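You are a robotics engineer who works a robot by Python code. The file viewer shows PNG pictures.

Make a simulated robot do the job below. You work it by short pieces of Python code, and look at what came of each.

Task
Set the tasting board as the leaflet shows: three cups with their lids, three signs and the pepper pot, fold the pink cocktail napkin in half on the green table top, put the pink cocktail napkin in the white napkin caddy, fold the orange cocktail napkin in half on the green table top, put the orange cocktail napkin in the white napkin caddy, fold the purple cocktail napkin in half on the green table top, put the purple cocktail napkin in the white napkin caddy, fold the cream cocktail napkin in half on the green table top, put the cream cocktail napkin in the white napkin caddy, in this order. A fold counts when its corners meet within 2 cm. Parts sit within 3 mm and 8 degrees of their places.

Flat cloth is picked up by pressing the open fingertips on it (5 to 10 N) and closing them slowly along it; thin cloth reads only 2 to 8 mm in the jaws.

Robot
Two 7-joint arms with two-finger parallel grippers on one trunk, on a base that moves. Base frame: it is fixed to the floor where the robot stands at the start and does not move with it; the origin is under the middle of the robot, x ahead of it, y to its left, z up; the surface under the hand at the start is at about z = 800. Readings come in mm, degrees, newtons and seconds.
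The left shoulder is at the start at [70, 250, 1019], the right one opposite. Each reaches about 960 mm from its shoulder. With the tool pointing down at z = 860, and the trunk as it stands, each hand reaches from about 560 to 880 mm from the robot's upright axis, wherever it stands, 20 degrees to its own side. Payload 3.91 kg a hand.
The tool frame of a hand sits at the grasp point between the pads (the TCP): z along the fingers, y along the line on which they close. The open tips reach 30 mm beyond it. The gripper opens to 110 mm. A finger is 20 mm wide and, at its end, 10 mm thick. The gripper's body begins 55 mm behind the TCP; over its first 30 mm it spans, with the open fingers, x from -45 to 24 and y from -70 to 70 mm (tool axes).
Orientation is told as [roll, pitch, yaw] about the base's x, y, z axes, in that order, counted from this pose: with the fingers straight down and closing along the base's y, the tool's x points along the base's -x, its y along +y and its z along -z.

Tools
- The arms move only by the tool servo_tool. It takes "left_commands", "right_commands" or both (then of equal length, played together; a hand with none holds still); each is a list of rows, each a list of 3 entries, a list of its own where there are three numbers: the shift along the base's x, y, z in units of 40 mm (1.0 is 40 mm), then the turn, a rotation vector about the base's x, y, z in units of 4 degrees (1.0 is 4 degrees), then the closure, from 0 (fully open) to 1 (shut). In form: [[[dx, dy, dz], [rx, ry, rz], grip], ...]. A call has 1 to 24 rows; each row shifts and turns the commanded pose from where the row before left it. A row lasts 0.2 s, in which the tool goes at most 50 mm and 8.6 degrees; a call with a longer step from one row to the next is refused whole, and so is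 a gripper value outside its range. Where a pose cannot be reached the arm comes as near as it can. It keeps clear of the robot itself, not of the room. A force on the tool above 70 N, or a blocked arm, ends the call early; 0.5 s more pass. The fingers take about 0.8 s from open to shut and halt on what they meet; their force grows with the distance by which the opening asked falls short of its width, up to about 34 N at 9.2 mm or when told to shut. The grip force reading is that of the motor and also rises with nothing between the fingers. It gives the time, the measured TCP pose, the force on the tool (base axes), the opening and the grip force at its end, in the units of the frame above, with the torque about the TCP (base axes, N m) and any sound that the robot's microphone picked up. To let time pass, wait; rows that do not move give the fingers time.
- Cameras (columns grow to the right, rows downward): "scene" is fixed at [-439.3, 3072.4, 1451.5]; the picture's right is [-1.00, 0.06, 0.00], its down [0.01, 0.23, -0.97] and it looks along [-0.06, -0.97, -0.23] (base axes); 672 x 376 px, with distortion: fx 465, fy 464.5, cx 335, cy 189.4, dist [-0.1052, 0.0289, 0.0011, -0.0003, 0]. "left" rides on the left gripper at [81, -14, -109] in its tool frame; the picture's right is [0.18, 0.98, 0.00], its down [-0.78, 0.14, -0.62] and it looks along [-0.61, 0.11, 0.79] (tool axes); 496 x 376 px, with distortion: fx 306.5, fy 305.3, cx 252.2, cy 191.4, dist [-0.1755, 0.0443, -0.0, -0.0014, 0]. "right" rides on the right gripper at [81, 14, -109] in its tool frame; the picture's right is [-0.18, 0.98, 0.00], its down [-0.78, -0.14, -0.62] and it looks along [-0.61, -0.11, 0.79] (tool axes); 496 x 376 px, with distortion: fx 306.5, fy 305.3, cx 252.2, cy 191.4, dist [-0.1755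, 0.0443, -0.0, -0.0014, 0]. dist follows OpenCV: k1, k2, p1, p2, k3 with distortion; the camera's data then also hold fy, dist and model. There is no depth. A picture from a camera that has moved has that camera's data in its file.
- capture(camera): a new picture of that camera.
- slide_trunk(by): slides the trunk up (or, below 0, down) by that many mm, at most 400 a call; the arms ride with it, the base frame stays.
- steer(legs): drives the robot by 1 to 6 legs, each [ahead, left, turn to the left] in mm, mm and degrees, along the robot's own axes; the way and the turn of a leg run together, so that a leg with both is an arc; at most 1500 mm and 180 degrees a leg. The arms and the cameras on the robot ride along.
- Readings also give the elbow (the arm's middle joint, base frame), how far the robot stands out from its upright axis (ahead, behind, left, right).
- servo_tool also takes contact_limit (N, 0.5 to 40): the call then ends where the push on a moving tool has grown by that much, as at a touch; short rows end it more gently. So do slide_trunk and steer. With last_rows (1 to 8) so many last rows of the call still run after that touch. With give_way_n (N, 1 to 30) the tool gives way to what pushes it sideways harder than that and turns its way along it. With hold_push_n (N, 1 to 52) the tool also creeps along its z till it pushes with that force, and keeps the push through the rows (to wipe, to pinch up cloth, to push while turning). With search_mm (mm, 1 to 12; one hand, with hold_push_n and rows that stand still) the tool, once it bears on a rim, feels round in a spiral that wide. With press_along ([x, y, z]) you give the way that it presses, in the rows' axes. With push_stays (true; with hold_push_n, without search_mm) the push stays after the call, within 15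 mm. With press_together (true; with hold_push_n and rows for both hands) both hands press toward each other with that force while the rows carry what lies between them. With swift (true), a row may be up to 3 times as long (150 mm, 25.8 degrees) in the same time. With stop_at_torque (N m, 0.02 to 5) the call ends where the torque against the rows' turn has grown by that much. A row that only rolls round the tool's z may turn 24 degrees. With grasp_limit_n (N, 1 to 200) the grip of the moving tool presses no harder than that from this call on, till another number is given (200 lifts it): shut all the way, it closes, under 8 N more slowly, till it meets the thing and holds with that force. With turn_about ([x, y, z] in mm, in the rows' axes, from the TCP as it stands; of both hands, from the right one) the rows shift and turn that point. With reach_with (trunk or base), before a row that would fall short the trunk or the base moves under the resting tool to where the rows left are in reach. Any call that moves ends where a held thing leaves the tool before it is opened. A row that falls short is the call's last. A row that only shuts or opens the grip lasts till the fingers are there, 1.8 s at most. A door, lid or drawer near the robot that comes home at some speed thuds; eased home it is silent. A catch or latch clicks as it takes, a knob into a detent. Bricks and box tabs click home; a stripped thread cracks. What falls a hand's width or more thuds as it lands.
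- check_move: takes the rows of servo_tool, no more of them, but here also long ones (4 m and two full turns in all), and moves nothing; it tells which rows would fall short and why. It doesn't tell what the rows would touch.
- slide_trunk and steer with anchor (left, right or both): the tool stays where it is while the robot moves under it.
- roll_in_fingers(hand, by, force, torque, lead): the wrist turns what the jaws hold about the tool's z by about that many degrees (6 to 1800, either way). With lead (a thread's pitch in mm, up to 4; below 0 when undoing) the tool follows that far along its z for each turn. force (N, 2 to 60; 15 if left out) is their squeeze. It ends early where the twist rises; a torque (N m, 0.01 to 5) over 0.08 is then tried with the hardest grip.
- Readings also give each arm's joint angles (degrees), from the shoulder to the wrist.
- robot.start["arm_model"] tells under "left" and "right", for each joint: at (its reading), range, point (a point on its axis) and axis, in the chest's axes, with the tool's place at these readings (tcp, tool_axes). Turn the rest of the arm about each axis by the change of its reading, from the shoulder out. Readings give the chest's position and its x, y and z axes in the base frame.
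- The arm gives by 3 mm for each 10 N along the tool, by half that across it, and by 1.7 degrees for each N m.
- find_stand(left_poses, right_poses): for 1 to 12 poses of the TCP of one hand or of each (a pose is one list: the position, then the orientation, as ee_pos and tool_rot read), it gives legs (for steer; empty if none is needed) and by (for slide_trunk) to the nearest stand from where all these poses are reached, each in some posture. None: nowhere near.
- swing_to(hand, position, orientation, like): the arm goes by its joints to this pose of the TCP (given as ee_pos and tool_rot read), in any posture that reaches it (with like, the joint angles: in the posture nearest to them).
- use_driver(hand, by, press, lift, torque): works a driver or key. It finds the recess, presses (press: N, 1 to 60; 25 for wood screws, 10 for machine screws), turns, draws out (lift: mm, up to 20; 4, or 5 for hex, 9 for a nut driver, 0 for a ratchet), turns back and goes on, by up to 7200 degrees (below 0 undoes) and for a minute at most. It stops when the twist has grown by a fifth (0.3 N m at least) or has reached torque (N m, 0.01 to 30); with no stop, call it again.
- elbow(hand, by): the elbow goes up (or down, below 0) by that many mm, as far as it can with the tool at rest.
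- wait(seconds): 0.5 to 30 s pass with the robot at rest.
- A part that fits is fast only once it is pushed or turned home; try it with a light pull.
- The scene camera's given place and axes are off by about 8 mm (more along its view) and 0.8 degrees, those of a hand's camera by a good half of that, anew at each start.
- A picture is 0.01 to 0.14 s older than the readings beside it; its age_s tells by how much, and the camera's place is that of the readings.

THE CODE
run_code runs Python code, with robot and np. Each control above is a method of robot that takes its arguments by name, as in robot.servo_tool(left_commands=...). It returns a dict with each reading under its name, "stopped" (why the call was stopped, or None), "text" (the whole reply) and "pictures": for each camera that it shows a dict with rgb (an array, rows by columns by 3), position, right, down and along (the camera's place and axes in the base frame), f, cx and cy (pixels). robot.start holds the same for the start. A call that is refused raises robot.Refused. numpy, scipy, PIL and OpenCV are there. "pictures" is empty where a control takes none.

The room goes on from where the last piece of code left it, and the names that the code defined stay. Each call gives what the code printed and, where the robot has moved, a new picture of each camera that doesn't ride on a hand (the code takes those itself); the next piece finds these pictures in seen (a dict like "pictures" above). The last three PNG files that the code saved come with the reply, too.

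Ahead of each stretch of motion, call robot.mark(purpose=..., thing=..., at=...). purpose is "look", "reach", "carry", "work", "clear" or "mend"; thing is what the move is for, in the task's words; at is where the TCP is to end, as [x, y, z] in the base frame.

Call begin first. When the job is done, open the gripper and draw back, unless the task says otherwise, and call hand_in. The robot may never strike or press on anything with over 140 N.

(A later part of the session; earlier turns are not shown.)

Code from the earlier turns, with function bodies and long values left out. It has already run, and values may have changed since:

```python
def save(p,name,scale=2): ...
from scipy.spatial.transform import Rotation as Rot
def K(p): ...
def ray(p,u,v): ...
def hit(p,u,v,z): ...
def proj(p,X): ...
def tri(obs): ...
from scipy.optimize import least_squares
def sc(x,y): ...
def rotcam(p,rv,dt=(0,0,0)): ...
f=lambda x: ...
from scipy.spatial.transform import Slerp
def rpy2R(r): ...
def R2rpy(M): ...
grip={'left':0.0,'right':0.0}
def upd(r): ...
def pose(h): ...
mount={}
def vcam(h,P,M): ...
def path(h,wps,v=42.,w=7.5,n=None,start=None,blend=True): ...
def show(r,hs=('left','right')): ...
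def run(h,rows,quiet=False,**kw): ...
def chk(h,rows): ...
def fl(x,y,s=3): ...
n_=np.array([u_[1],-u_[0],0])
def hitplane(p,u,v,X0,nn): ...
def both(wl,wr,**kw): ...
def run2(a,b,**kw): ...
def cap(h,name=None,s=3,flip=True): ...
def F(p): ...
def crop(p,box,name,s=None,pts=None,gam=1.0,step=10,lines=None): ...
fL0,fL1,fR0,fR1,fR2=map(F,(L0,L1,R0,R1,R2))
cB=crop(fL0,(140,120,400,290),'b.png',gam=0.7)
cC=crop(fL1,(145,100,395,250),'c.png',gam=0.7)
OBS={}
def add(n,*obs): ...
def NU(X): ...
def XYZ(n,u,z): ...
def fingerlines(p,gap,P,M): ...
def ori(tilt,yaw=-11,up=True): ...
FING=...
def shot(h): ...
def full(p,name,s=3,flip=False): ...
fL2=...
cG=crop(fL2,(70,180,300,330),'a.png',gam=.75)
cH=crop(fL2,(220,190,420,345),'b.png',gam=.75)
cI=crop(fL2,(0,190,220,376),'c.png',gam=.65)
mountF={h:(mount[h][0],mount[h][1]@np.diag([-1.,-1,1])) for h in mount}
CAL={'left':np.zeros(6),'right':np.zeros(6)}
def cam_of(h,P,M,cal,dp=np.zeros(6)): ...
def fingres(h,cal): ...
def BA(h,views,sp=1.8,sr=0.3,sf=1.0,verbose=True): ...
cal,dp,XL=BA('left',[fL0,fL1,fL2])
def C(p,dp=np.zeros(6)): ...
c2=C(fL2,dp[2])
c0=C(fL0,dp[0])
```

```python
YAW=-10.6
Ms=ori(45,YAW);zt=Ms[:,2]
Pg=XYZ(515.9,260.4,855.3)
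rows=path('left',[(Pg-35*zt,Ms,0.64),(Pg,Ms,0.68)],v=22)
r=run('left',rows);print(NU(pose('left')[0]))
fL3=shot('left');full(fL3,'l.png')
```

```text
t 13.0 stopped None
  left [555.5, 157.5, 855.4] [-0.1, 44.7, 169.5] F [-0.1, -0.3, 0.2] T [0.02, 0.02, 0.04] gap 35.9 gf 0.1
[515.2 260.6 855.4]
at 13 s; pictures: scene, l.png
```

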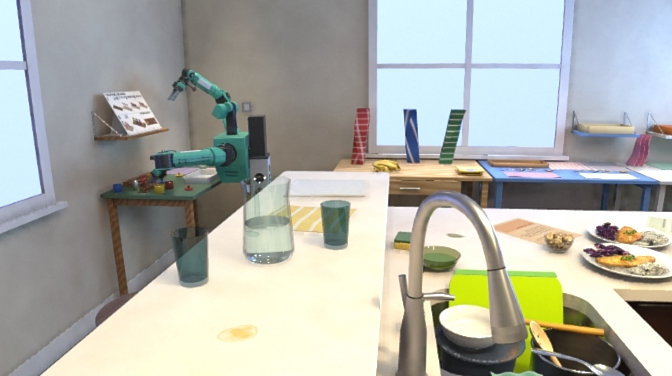

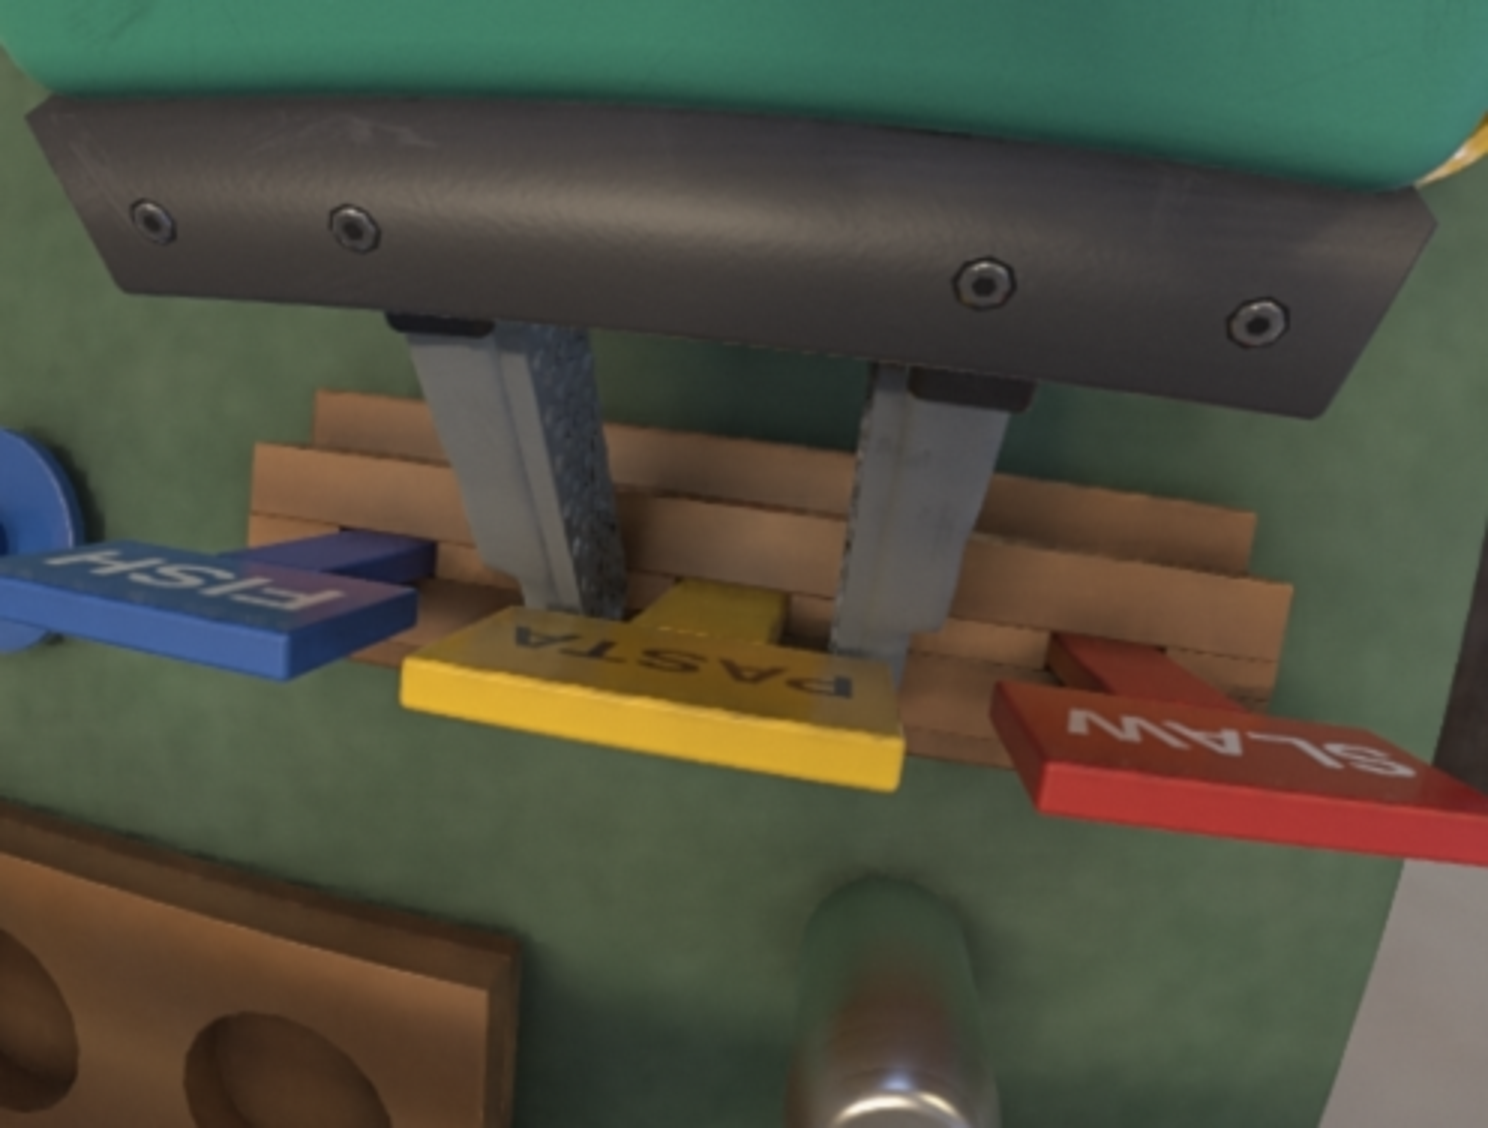

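```python
def f3(x,y): return ((x+.5)/3-.5,(y+.5)/3-.5)
for n,q in dict(bluTL=(289,636),yelTR=(404,656),yelTL=(905,738),redTR=(1040,762),rackTFR=(256,444),rackTFL=(1292,585),boardFLb=(523,936),yelBR=(515,606),yelBL=(887,662),redBR=(999,682),bluBR=(124,542)).items():
    OBS[n].append((fL3,*f3(*q)))
cal,dp,XL=BA('left',[fL0,fL1,fL2,fL3]);CAL['left']=cal
for n in('yelTL','yelTR','yelBL','yelBR','rackTFR','h1'): print(n,NU(XL[n]))
def still(h,g,n=1): return [[[0,0,0],[0,0,0],g]]*n
r=run('left',still('left',1.0))
fL4=shot('left')
Pg4=pose('left')[0]
rows=path('left',[(XYZ(515.2,260.6,890),Ms,1.0),(XYZ(520,260,920),),(XYZ(545,255,935),),(XYZ(660,195,922),),(XYZ(716.5,172,899),)],v=30)
chk('left',rows)
full(fL4,'l.png')
```

```text
cal [0.61, -1.67, 6.89, -0.25, -0.15, 0.16] 
dp [[-0.28, -0.66, 1.12, -0.0, 0.06, 0.16], [0.96, -0.06, -1.69, -0.06, -0.1, 0.11], [0.01, 0.15, 0.14, 0.06, 0.27, -0.1], [-0.67, 0.56, 0.32, 0.07, -0.23, -0.16]] 
fing [-0.6  0.8  0.6 -0.5 -0.1  0.7 -0.4  1.   0.1 -2.5 -0.3  0.6  0.4  0.4 -1.2  0.2] rms 0.6145797623354463
yelTL [526.9 286.9 896.9]
yelTR [527.4 233.8 896.3]
yelBL [527.2 286.8 862.6]
yelBR [527.7 233.8 861.7]
rackTFR [512.3 161.1 821.5]
h1 [670.1 171.  819.4]
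t 13.6 stopped None
  left [555.4, 157.5, 855.5] [-0.1, 44.7, 169.5] F [0.0, -0.4, 0.1] T [0.02, 0.02, 0.04] gap 18.9 gf 33.8
every row is in reach
at 14 s; pictures: scene, l.png
```

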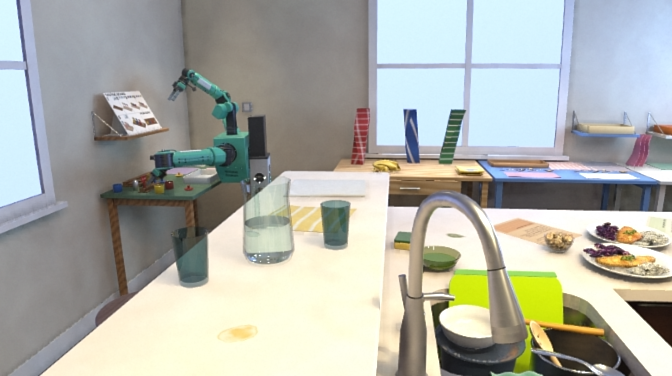

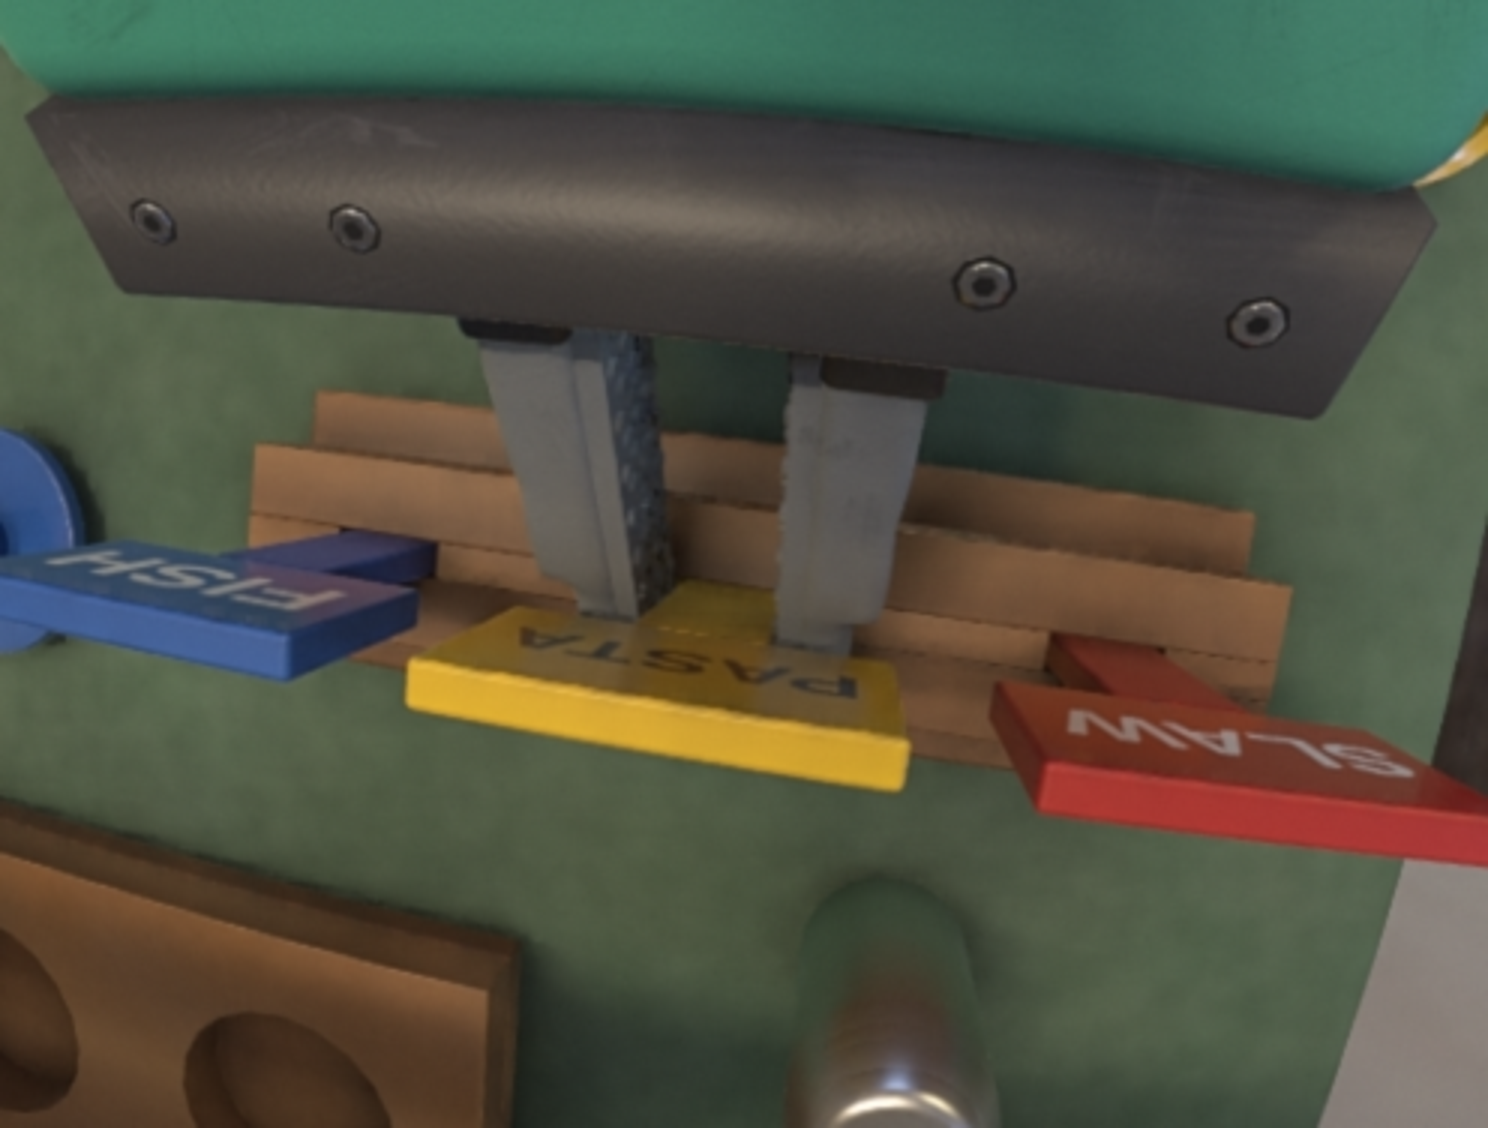

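```python
def path(h,wps,v=42.,w=7.5,n=None,start=None):
    P,M=start if start is not None else pose(h); g=grip[h]
    Ps=[P];Ms_=[M];gs=[g];vs=[]
    for wp in wps:
        p,m,gg,vv=(list(wp)+[None]*3)[:4]
        Ps.append(np.array(p,float) if p is not None else Ps[-1])
        if m is None: m=Ms_[-1]
        m=np.array(m,float)
        Ms_.append(rpy2R(m) if m.ndim==1 else m); gs.append(gs[-1] if gg is None else gg);vs.append(vv or v)
    Ps=np.array(Ps);Rs=Rot.from_matrix(np.array(Ms_))
    cost=[max(np.linalg.norm(Ps[i+1]-Ps[i])/vs[i],np.degrees((Rs[i+1]*Rs[i].inv()).magnitude())/w,1e-3) for i in range(len(Ps)-1)]
    T=np.concatenate([[0],np.cumsum(cost)]);tot=T[-1]
    if n is None: n=int(np.ceil(tot+ (1.4 if tot>1.5 else 0.5)))
    sp=np.ones(n)
    if n>=4: sp[0]=0.55;sp[-1]=0.35;sp[-2]=0.75
    elif n==3: sp[0]=0.8;sp[-1]=0.6
    s=np.concatenate([[0],np.cumsum(sp)]);s=s/s[-1]*tot;s[-1]=tot;s=np.clip(s,0,tot)
    Pk=np.stack([np.interp(s,T,Ps[:,i]) for i in range(3)],1);Rk=Slerp(T,Rs)(s);gk=np.interp(s,T,gs)
    return [[((Pk[i+1]-Pk[i])/40).tolist(),(np.degrees((Rk[i+1]*Rk[i].inv()).as_rotvec())/4).tolist(),float(np.clip(gk[i+1],0,1))] for i in range(n)]
def go(h,wps,check=True,v=42.,w=7.5,n=None,**kw):
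    rows=path(h,wps,v=v,w=w,n=n)
    if check:
        t=robot.check_move(**{h+'_commands':rows})['text']
        if 'every row' not in t: print('NOT MOVED:',t);raise RuntimeError(t)
    r=run(h,rows,**kw);print('  NU',NU(pose(h)[0]),'elbow',NU(r[h+'_elbow']),'J',r[h+'_joint angles'],'rows',len(rows));return r
robot.mark(purpose='carry',thing='yellow sign',at=XYZ(717,172,864).tolist())
P=pose('left')[0]
r=go('left',[(P+[0,0,32],None,1.0,14),(XYZ(520,260,920),None,None,30),(XYZ(548,255,935),),(XYZ(665,180,915),Ms)],v=38)
fL5=shot('left');full(fL5,'l.png')
```

```text
t 16.8 stopped None
  left [687.0, 50.0, 914.9] [-0.3, 45.2, 169.4] F [-0.3, -0.5, -0.4] T [0.03, -0.05, 0.06] gap 18.9 gf 34.2
  NU [664.8 180.2 914.9] elbow [ 338.4  496.7 1076. ] J [99.3, 28.4, -97.0, 102.7, -125.8, 68.2, 73.3] rows 10
at 17 s; pictures: scene, l.png
```

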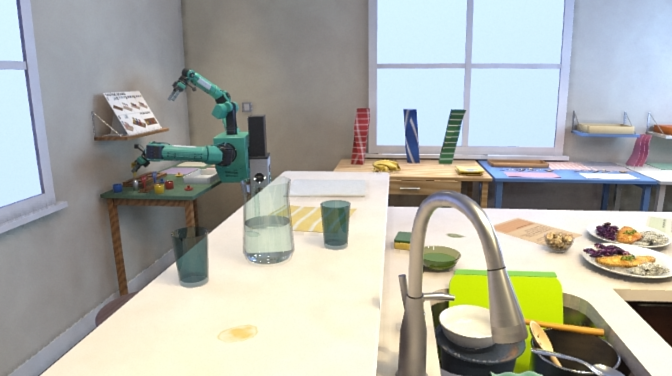

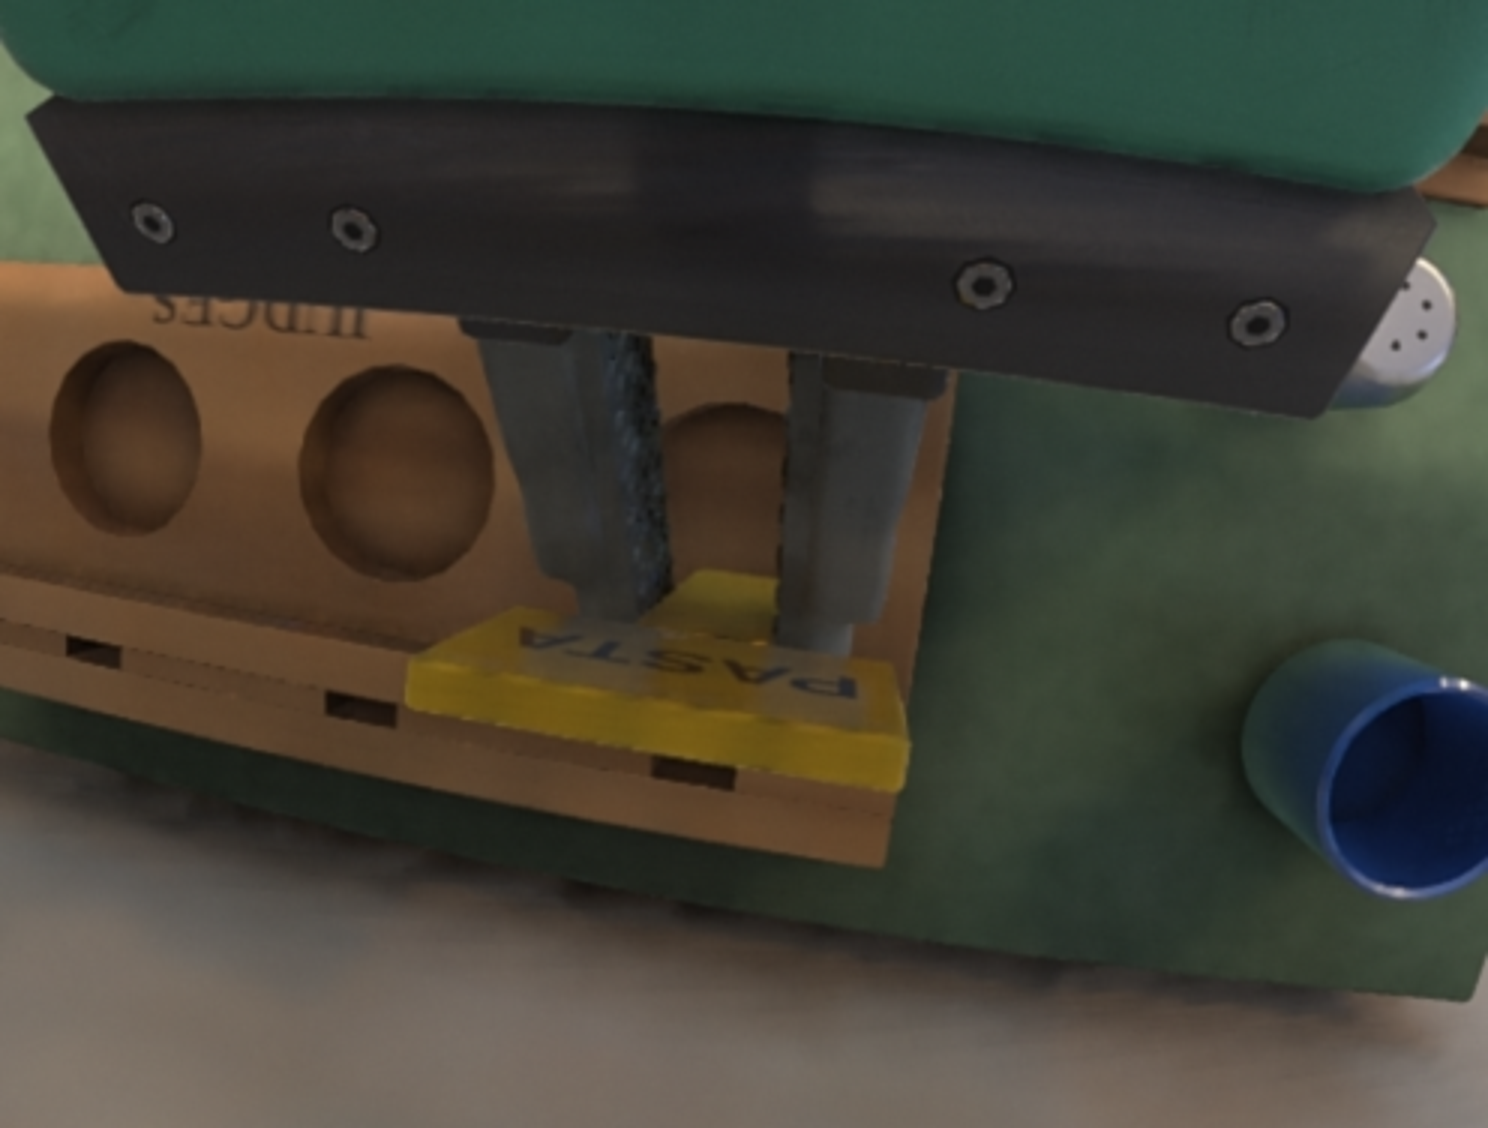

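```python
cJ=crop(fL5,(10,195,150,255),'a.png',gam=.6)
cK=crop(fL5,(200,180,310,295),'b.png',gam=.6)
cL=crop(fL0,(180,130,320,185),'c.png',gam=.6)
```

```text
a.png origin 10 195 scale 10
b.png origin 200 180 scale 9
c.png origin 180 130 scale 10
at 17 s; pictures: a.png, b.png, c.png
```

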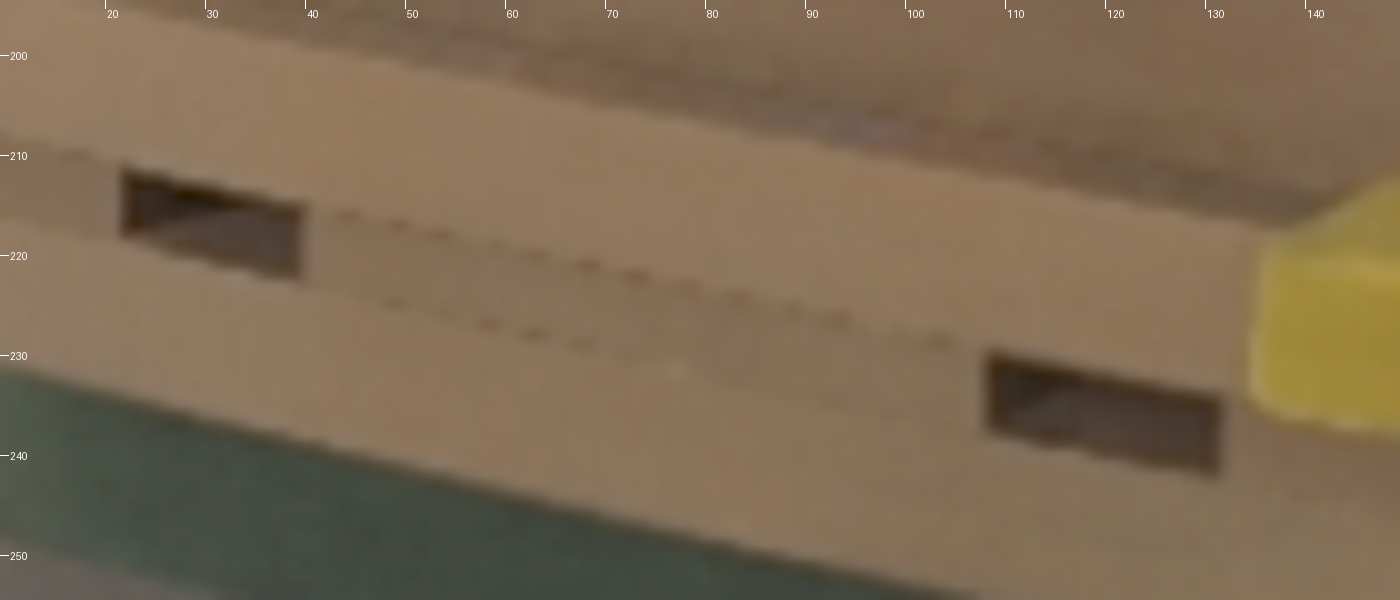

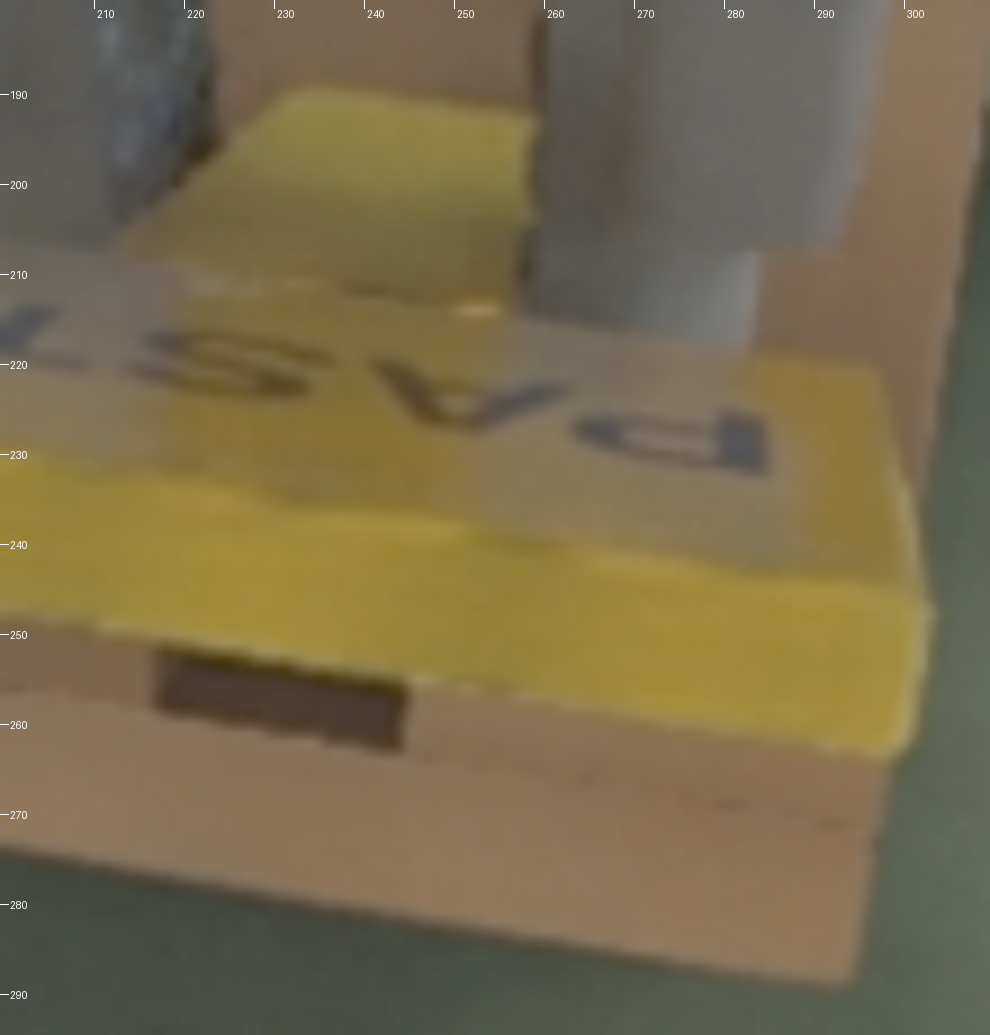

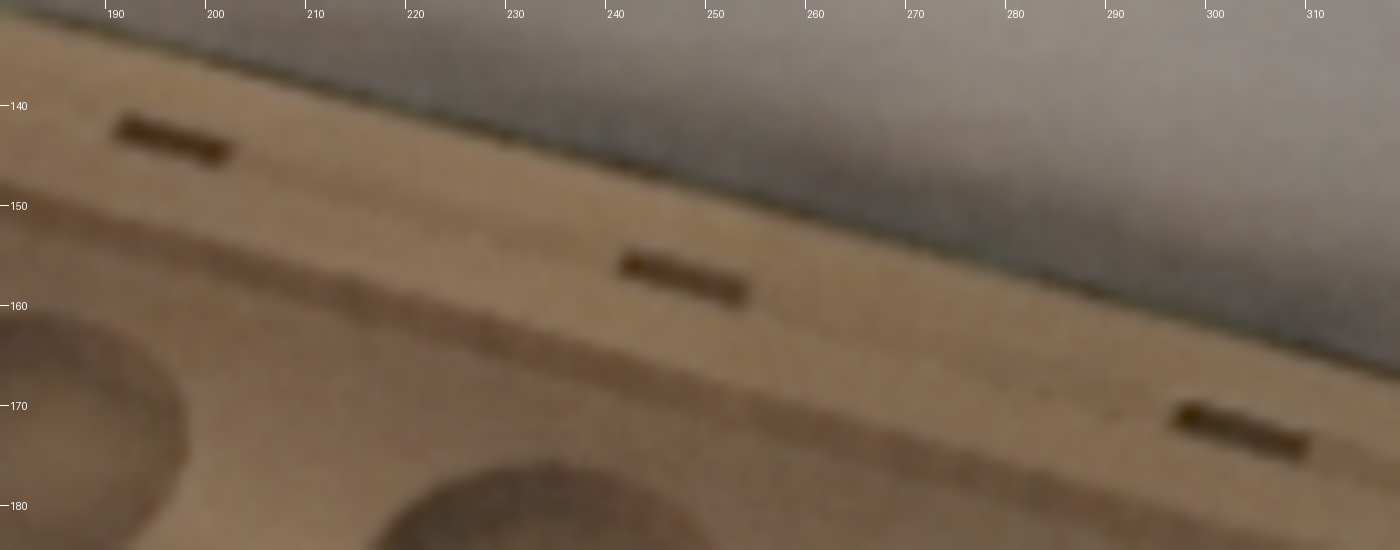

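```python
def m4(f,*q): return np.mean([f(*x) for x in q],0)
s3=[(120,167),(306,205),(302,283),(120,236)];s2=[(985,350),(1223,396),(1221,480),(985,430)];s1=[(158,645),(410,682),(402,752),(153,710)]
OBS['s1']=[(fL0,*cL(173,141)),(fL5,*m4(cK,*s1))]
OBS['s2']=[(fL0,*cL(684,279)),(fL5,*m4(cJ,*s2))]
OBS['s3']=[(fL0,*cL(1241,431)),(fL5,*m4(cJ,*s3))]
OBS['boardBLt']=[(fL0,*cB(181,54)),(fL5,*cK(853,988))]
OBS['h2'].append((fL5,*f3(398,472)))
OBS['h3']=[(fL0,*cB(764,445)),(fL5,*f3(127,438))]
OBS['pepTop'].append((fL5,*f3(1402,315)))
V=[fL0,fL1,fL2,fL3,fL5]
cal,dp,XL=BA('left',V);CAL['left']=cal
for n in('yelTL','yelTR','yelBL','yelBR','rackTFR','h1','h2','h3','s1','s2','s3','pepTop','boardBLt'): print(n,NU(XL[n]),'told',NU(XL[n]-dp[4][:3]))
c5=C(fL5)
for zz in (829,832):
  for f,s in((cK,s1),(cJ,s2),(cJ,s3)): print(zz,[NU(hit(c5,*f(*q),zz)) for q in s], np.mean([NU(hit(c5,*f(*q),zz)) for q in s],0))
# sign in hand
c3=C(fL3)
pl=(XL['yelTL']+XL['yelTR']+XL['yelBL']+XL['yelBR'])/4
M3=Rot.from_rotvec(np.radians(dp[3][3:])).as_matrix()@fL3['M'];P3=fL3['P']+dp[3][:3]
plT=M3.T@(pl-P3);nT=M3.T@n_
pw=fL5['P']+fL5['M']@plT;nw=fL5['M']@nT
print('plate front',NU(pw),NU(pw)-NU(fL5['P']),nw)
for q in [(296,87),(540,116),(112,247)]: print(NU(hitplane(c5,*cK(*q),pw,nw))-NU(fL5['P']))
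```

```text
cal [0.59, -1.52, 6.79, -0.19, -0.12, 0.19] 
dp [[0.02, -0.86, 0.9, -0.04, 0.09, 0.08], [0.67, 0.19, -1.22, -0.02, -0.1, 0.12], [0.41, 0.45, -0.06, -0.03, 0.32, -0.22], [0.07, 0.65, -0.29, -0.0, -0.18, -0.3], [-1.22, -0.44, 0.64, 0.18, -0.07, 0.45]] 
fing [-0.6  0.8  0.6 -0.5 -0.1  0.7 -0.5  0.9  0.  -2.5 -0.1  0.7  0.4  0.4 -1.3  0.2] rms 0.6572254794015868
yelTL [527.9 287.2 895.5] told [529.1 287.8 894.9]
yelTR [528.2 233.7 895.2] told [529.3 234.4 894.5]
yelBL [528.2 287.1 861.1] told [529.3 287.7 860.4]
yelBR [528.4 233.8 860.5] told [529.5 234.5 859.9]
rackTFR [512.8 160.8 820.2] told [513.9 161.4 819.6]
h1 [671.3 170.6 818. ] told [672.4 171.3 817.3]
h2 [671.   80.5 818.1] told [672.1  81.2 817.5]
h3 [672.4 -10.2 817.6] told [673.5  -9.5 816.9]
s1 [733.4 171.1 828.9] told [734.6 171.8 828.2]
s2 [733.9  80.6 829. ] told [735.   81.3 828.4]
s3 [735.2  -9.8 828.5] told [736.3  -9.2 827.9]
pepTop [605.1 301.1 864.1] told [606.2 301.7 863.4]
boardBLt [751.3 222.1 827.3] told [752.4 222.8 826.7]
829 [array([731.4, 160.3, 829. ]), array([730.9, 181.5, 829. ]), array([737.1, 181.6, 829. ]), array([737.2, 160.5, 829. ])] [734.1 171.  829. ]
829 [array([730.8,  69.7, 829. ]), array([730.6,  91. , 829. ]), array([737.6,  91.2, 829. ]), array([737.5,  70. , 829. ])] [734.1  80.5 829. ]
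829 [array([731.5, -20.3, 829. ]), array([731. ,   1.2, 829. ]), array([738.2,   0.8, 829. ]), array([737.9, -20.3, 829. ])] [734.6  -9.7 829. ]
832 [array([730.3, 160.8, 832. ]), array([729.7, 181.7, 832. ]), array([735.8, 181.8, 832. ]), array([736., 161., 832.])] [733.  171.3 832. ]
832 [array([729.7,  71.5, 832. ]), array([729.5,  92.4, 832. ]), array([736.3,  92.7, 832. ]), array([736.3,  71.8, 832. ])] [732.9  82.1 832. ]
832 [array([730.3, -17.3, 832. ]), array([729.9,   3.9, 832. ]), array([736.9,   3.5, 832. ]), array([736.6, -17.3, 832. ])] [733.4  -6.8 832. ]
plate front [677.7 179.4 937.9] [12.9 -0.8 23. ] [ 1.  -0.2  0. ]
[ 13.4 -10.  -54.7]
[ 13.3   6.6 -57.4]
[13.  -9.5  4.3]
at 17 s; pictures: none, as the robot has not moved
```

```python
Ms=ori(45,-10.8)
r=go('left',[(XYZ(712,172,900),Ms),(XYZ(718.2,171,890),Ms,None,12)],v=25)
fL6=shot('left');c6=C(fL6)
def rect(n,u,z,a,b): return [XYZ(n+i*a,u+j*b,z) for i,j in[(-1,-1),(-1,1),(1,1),(1,-1),(-1,-1)]]
cM=crop(fL6,(200,165,290,235),'a.png',gam=.6,lines=[proj(c6,rect(734.1,171,829,3.25,10.6))])
cN=crop(fL6,(0,110,496,300),'b.png',gam=.6,lines=[proj(c6,rect(734.1,80.5,829,3.25,10.6))],s=3)
```

```text
t 18.2 stopped None
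  left [737.6, 30.5, 889.9] [0.3, 45.0, 169.3] F [-0.4, -0.4, -0.3] T [0.03, -0.05, 0.05] gap 18.9 gf 34.2
  NU [718.2 170.7 889.9] elbow [ 360.4  467.4 1060. ] J [96.7, 23.3, -98.0, 91.6, -125.7, 62.8, 69.3] rows 5
a.png origin 200 165 scale 15
b.png origin 0 110 scale 3
at 18 s; pictures: scene, a.png, b.png
```

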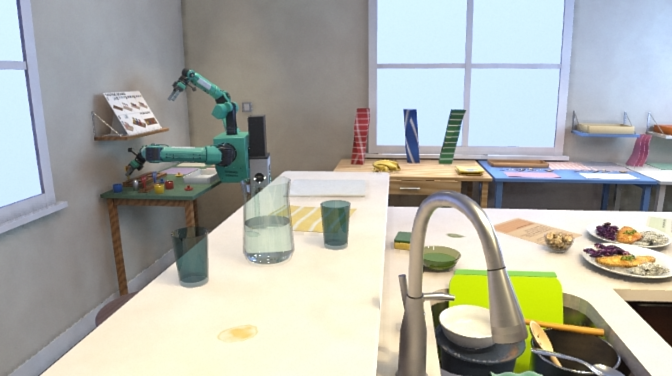

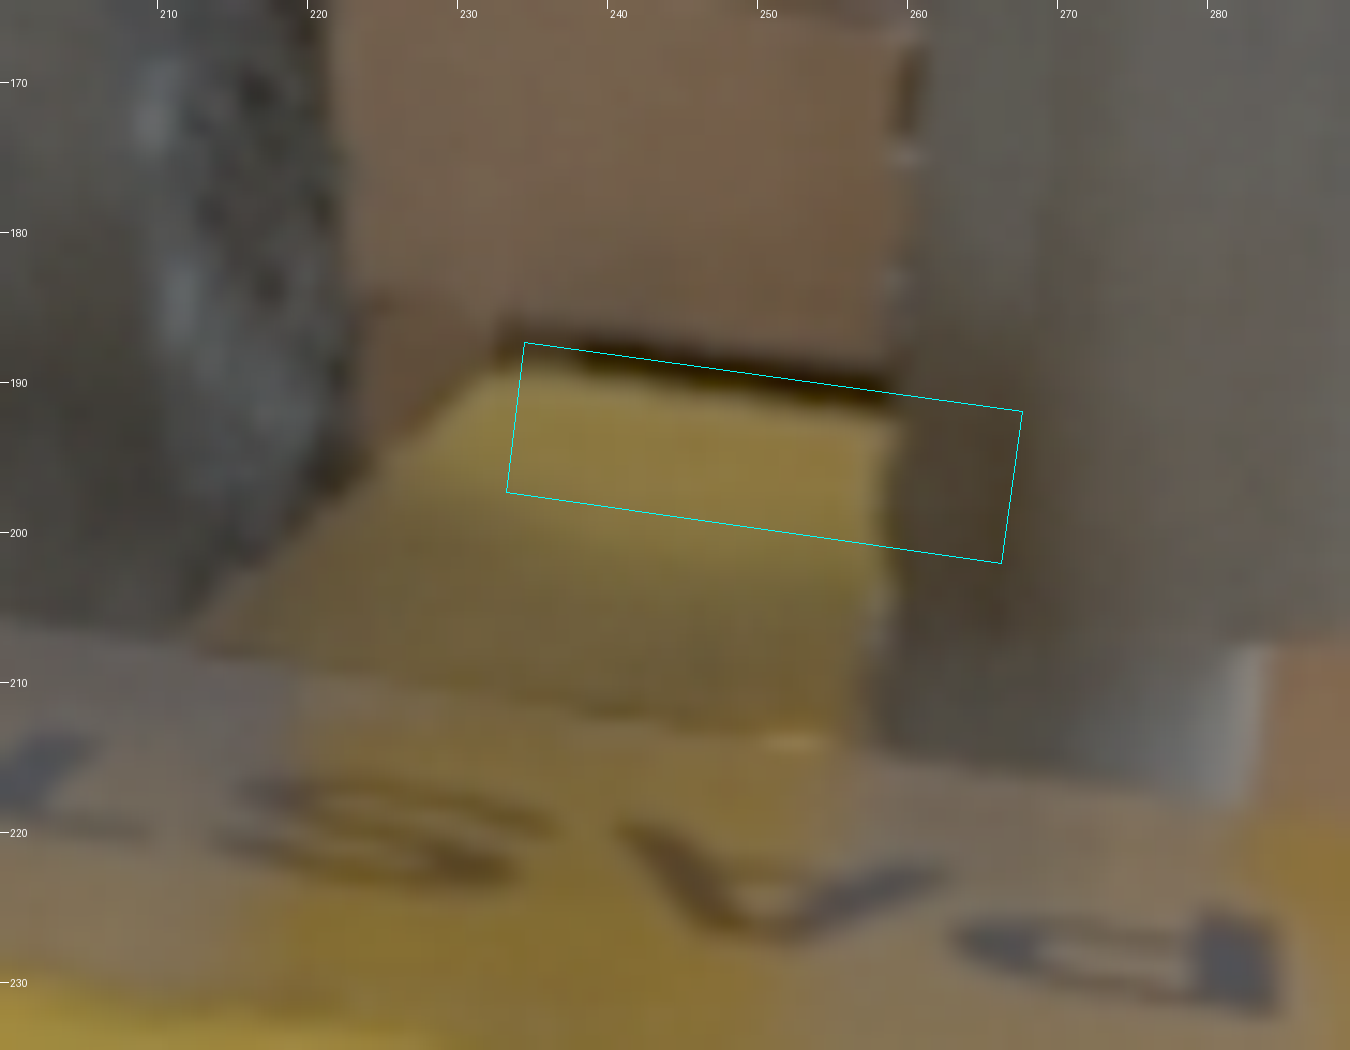

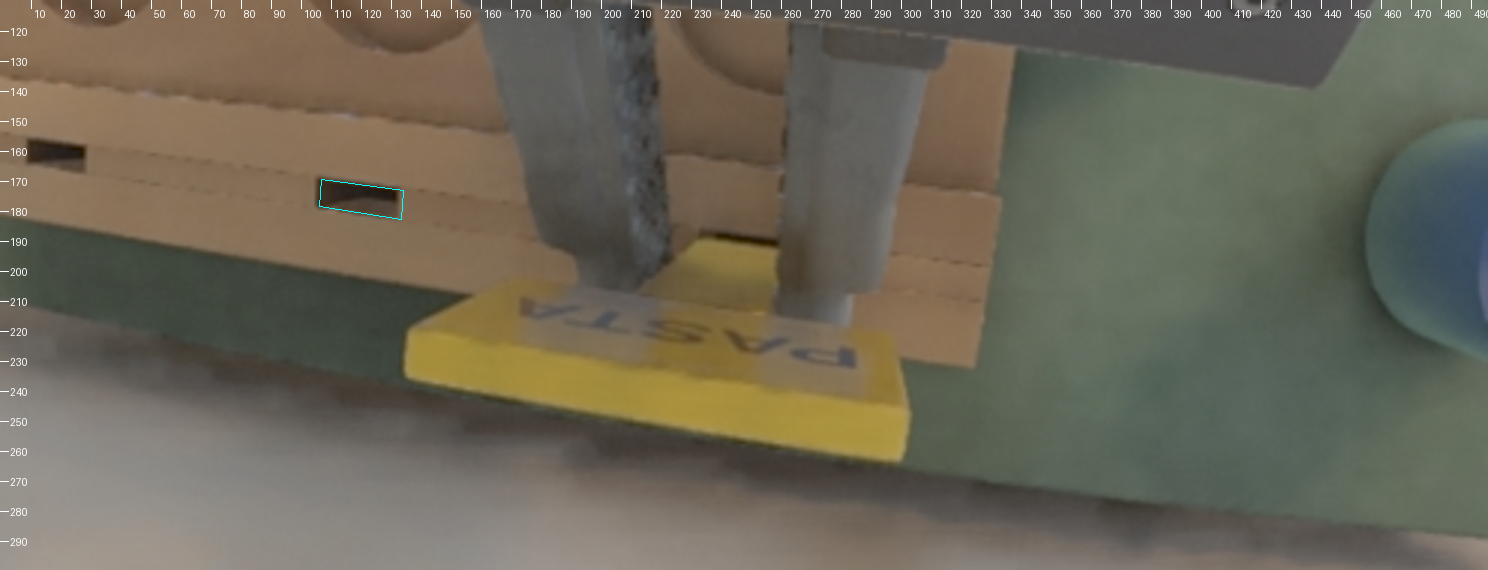

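```python
sc_=NU(hit(c6,*cM(498,321),829));sc2=NU(hit(c6,*cM(880,374),829))
P,M=pose('left')
pw=P+M@plT;nw=M@nT
tip=NU(hitplane(c6,*cM(490,367),pw,nw));tip2=NU(hitplane(c6,*cM(880,417),pw,nw))
print(sc_,sc2,tip,tip2)
d=np.array([(sc_[0]+sc2[0])/2+0.65-(tip[0]+tip2[0])/2, sc_[1]+0.6-tip[1]]);print(d)
a=NU(P)
r=go('left',[(XYZ(a[0]+d[0],a[1]+d[1],887),None,None,3),(XYZ(a[0]+d[0],a[1]+d[1],856),None,None,5)],contact_limit=4)
fL7=shot('left');full(fL7,'l.png')
```

```text
[730.1 159.2 829. ] [730.1 175.5 829. ] [731.3 159.9 834.4] [731.4 176.  832.7]
[-0.6 -0.1]
t 20.6 stopped stopped in row 9 (left hand): the force on the tool changed by as much as was asked; the commanded pose now lies on the row's line, as far along as the tool got
  left [737.4, 30.7, 861.1] [0.3, 45.1, 169.4] F [-0.2, 0.0, 0.1] T [0.01, -0.08, 0.03] gap 18.9 gf 34.2
  NU [718.  170.8 861.1] elbow [ 362.4  467.8 1042.9] J [94.1, 23.2, -98.7, 91.5, -128.8, 61.6, 70.7] rows 9
at 21 s; pictures: scene, l.png
```

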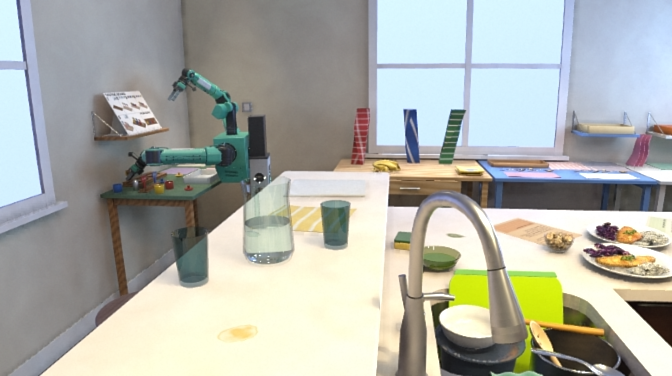

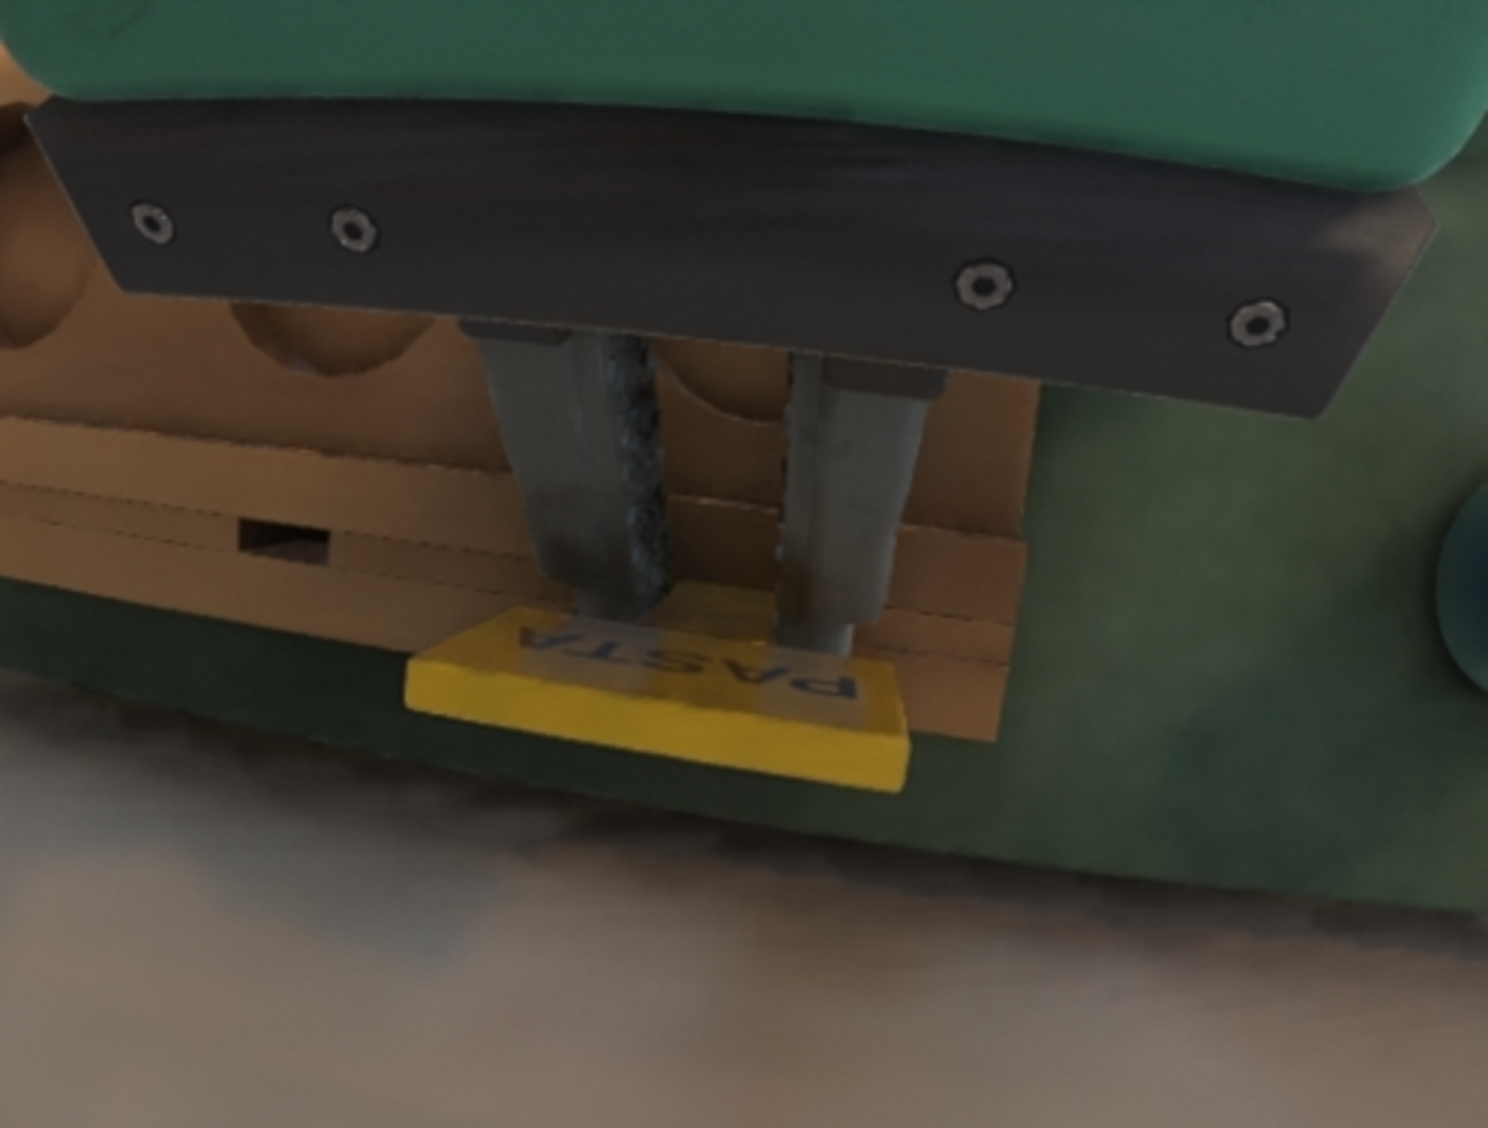

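```python
robot.mark(purpose='clear',thing='yellow sign',at=XYZ(685,171,894).tolist())
r=run('left',still('left',0.66),quiet=True)
robot.mark(purpose='reach',thing='blue sign',at=XYZ(515.7,193.4,855.5).tolist())
Ms=ori(45,-10.7);zt=Ms[:,2]
P=pose('left')[0];Pg=XYZ(515.7,193.4,855.8)
r=go('left',[(P-45*zt,None,0.66,22),(XYZ(610,180,940),),(XYZ(500,192,940),),(XYZ(478,193,922),None,None,30),(Pg-52*zt,Ms,0.66,25)],v=42)
fL8=shot('left');c8=C(fL8)
_=crop(fL8,(0,100,496,376),'l.png',s=3,pts=proj(c8,[XL[k] for k in('bluTL','bluTR','redTL','redTR','rackTFR','rackTFL','pepTop')]))
```

```text
t 24.3 stopped None
  left [506.7, 97.9, 892.9] [0.3, 45.1, 169.3] F [-0.5, -0.3, -0.3] T [0.01, -0.08, 0.05] gap 37.7 gf 0.1
  NU [478.7 192.8 892.9] elbow [ 285.   556.6 1067. ] J [99.1, 40.0, -97.6, 135.9, -132.0, 81.6, 90.6] rows 11
l.png origin 0 100 scale 3
at 24 s; pictures: scene, l.png
```

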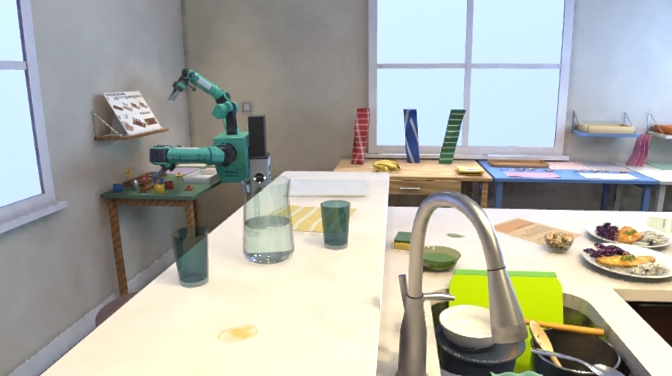

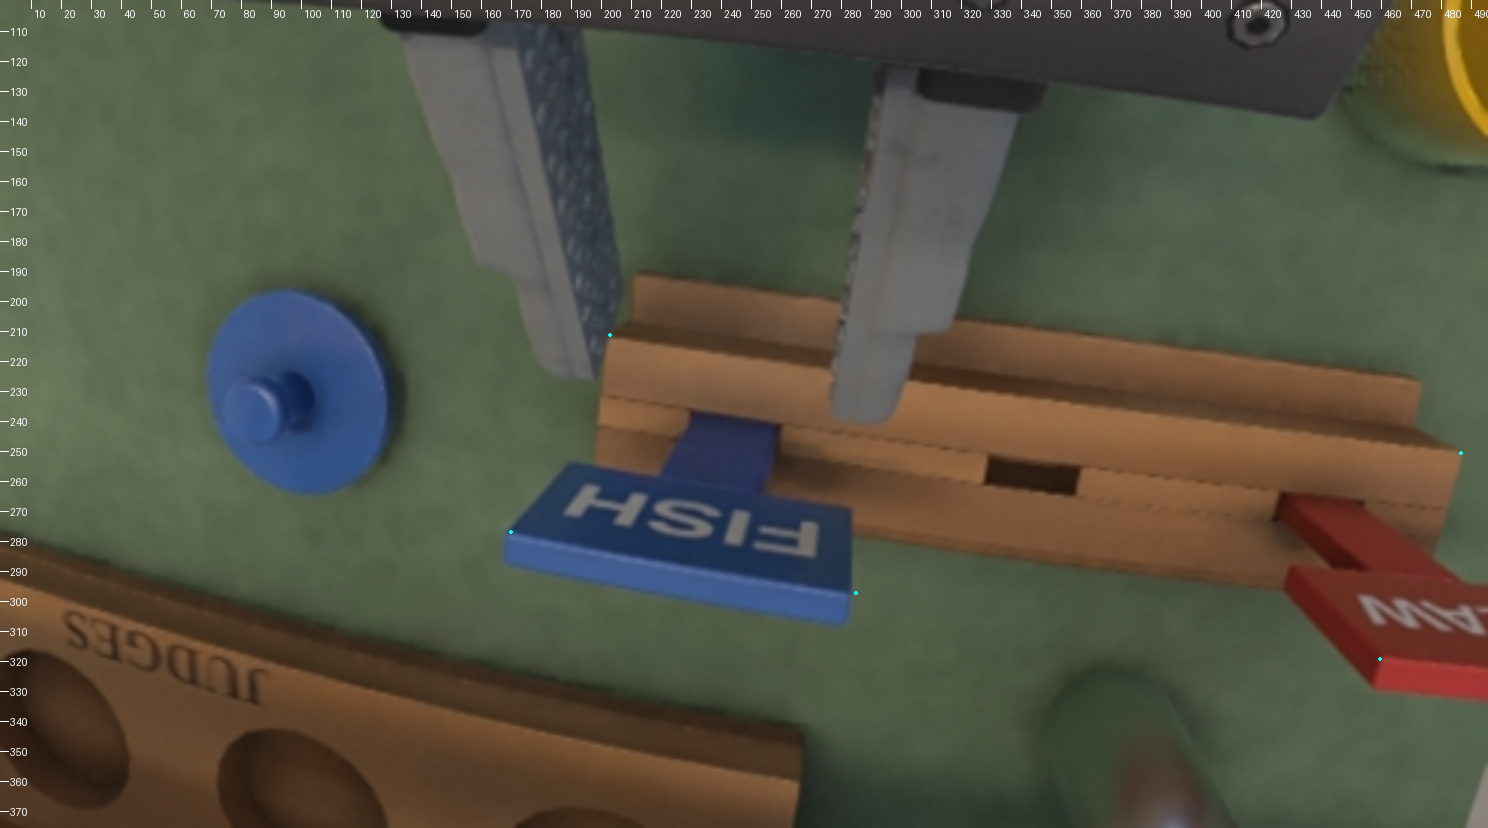

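```python
Pg=XYZ(515.9,192.7,855.6)
r=go('left',[(Pg,Ms,0.68)],v=22)
r=run('left',still('left',1.0))
assert 16<r['left_finger_gap']<22
fB0=shot('left')
robot.mark(purpose='carry',thing='blue sign',at=XYZ(717.6,79.6,861).tolist())
P=pose('left')[0];Ms=ori(45,-10.8)
r=go('left',[(P+[0,0,32],None,1.0,14),(XYZ(521,192,920),None,None,30),(XYZ(550,180,937),),(XYZ(665,100,918),Ms),(XYZ(712,81,900),None,None,30),(XYZ(717.8,79.6,890),None,None,12)],v=40)
fB1=shot('left');c=C(fB1)
cM=crop(fB1,(200,165,290,235),'a.png',gam=.6,lines=[proj(c,rect(733.5,79.6,829,3.25,10.6))])
cN=crop(fB1,(0,110,496,300),'b.png',gam=.6,s=3)
```

```text
t 25.6 stopped None
  left [543.6, 90.5, 855.4] [-0.4, 44.9, 169.3] F [0.0, -0.2, -0.2] T [0.01, -0.02, 0.03] gap 34.8 gf 0.0
  NU [516.3 192.6 855.4] elbow [ 297.1  547.8 1046.1] J [95.4, 38.0, -100.7, 129.5, -137.1, 77.9, 89.3] rows 4
t 26.1 stopped None
  left [543.4, 90.5, 855.4] [-0.4, 44.9, 169.3] F [0.0, -0.3, -0.1] T [0.02, -0.01, 0.04] gap 18.9 gf 34.0
t 29.5 stopped None
  left [720.6, -58.2, 890.1] [0.1, 44.9, 169.3] F [-0.5, -0.3, -0.7] T [0.01, -0.09, 0.04] gap 18.9 gf 33.8
  NU [718.5  80.4 890.1] elbow [ 394.3  398.5 1059. ] J [96.1, 12.4, -96.9, 86.8, -126.9, 67.3, 74.1] rows 12
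a.png origin 200 165 scale 15
b.png origin 0 110 scale 3
at 30 s; pictures: scene, a.png, b.png
```

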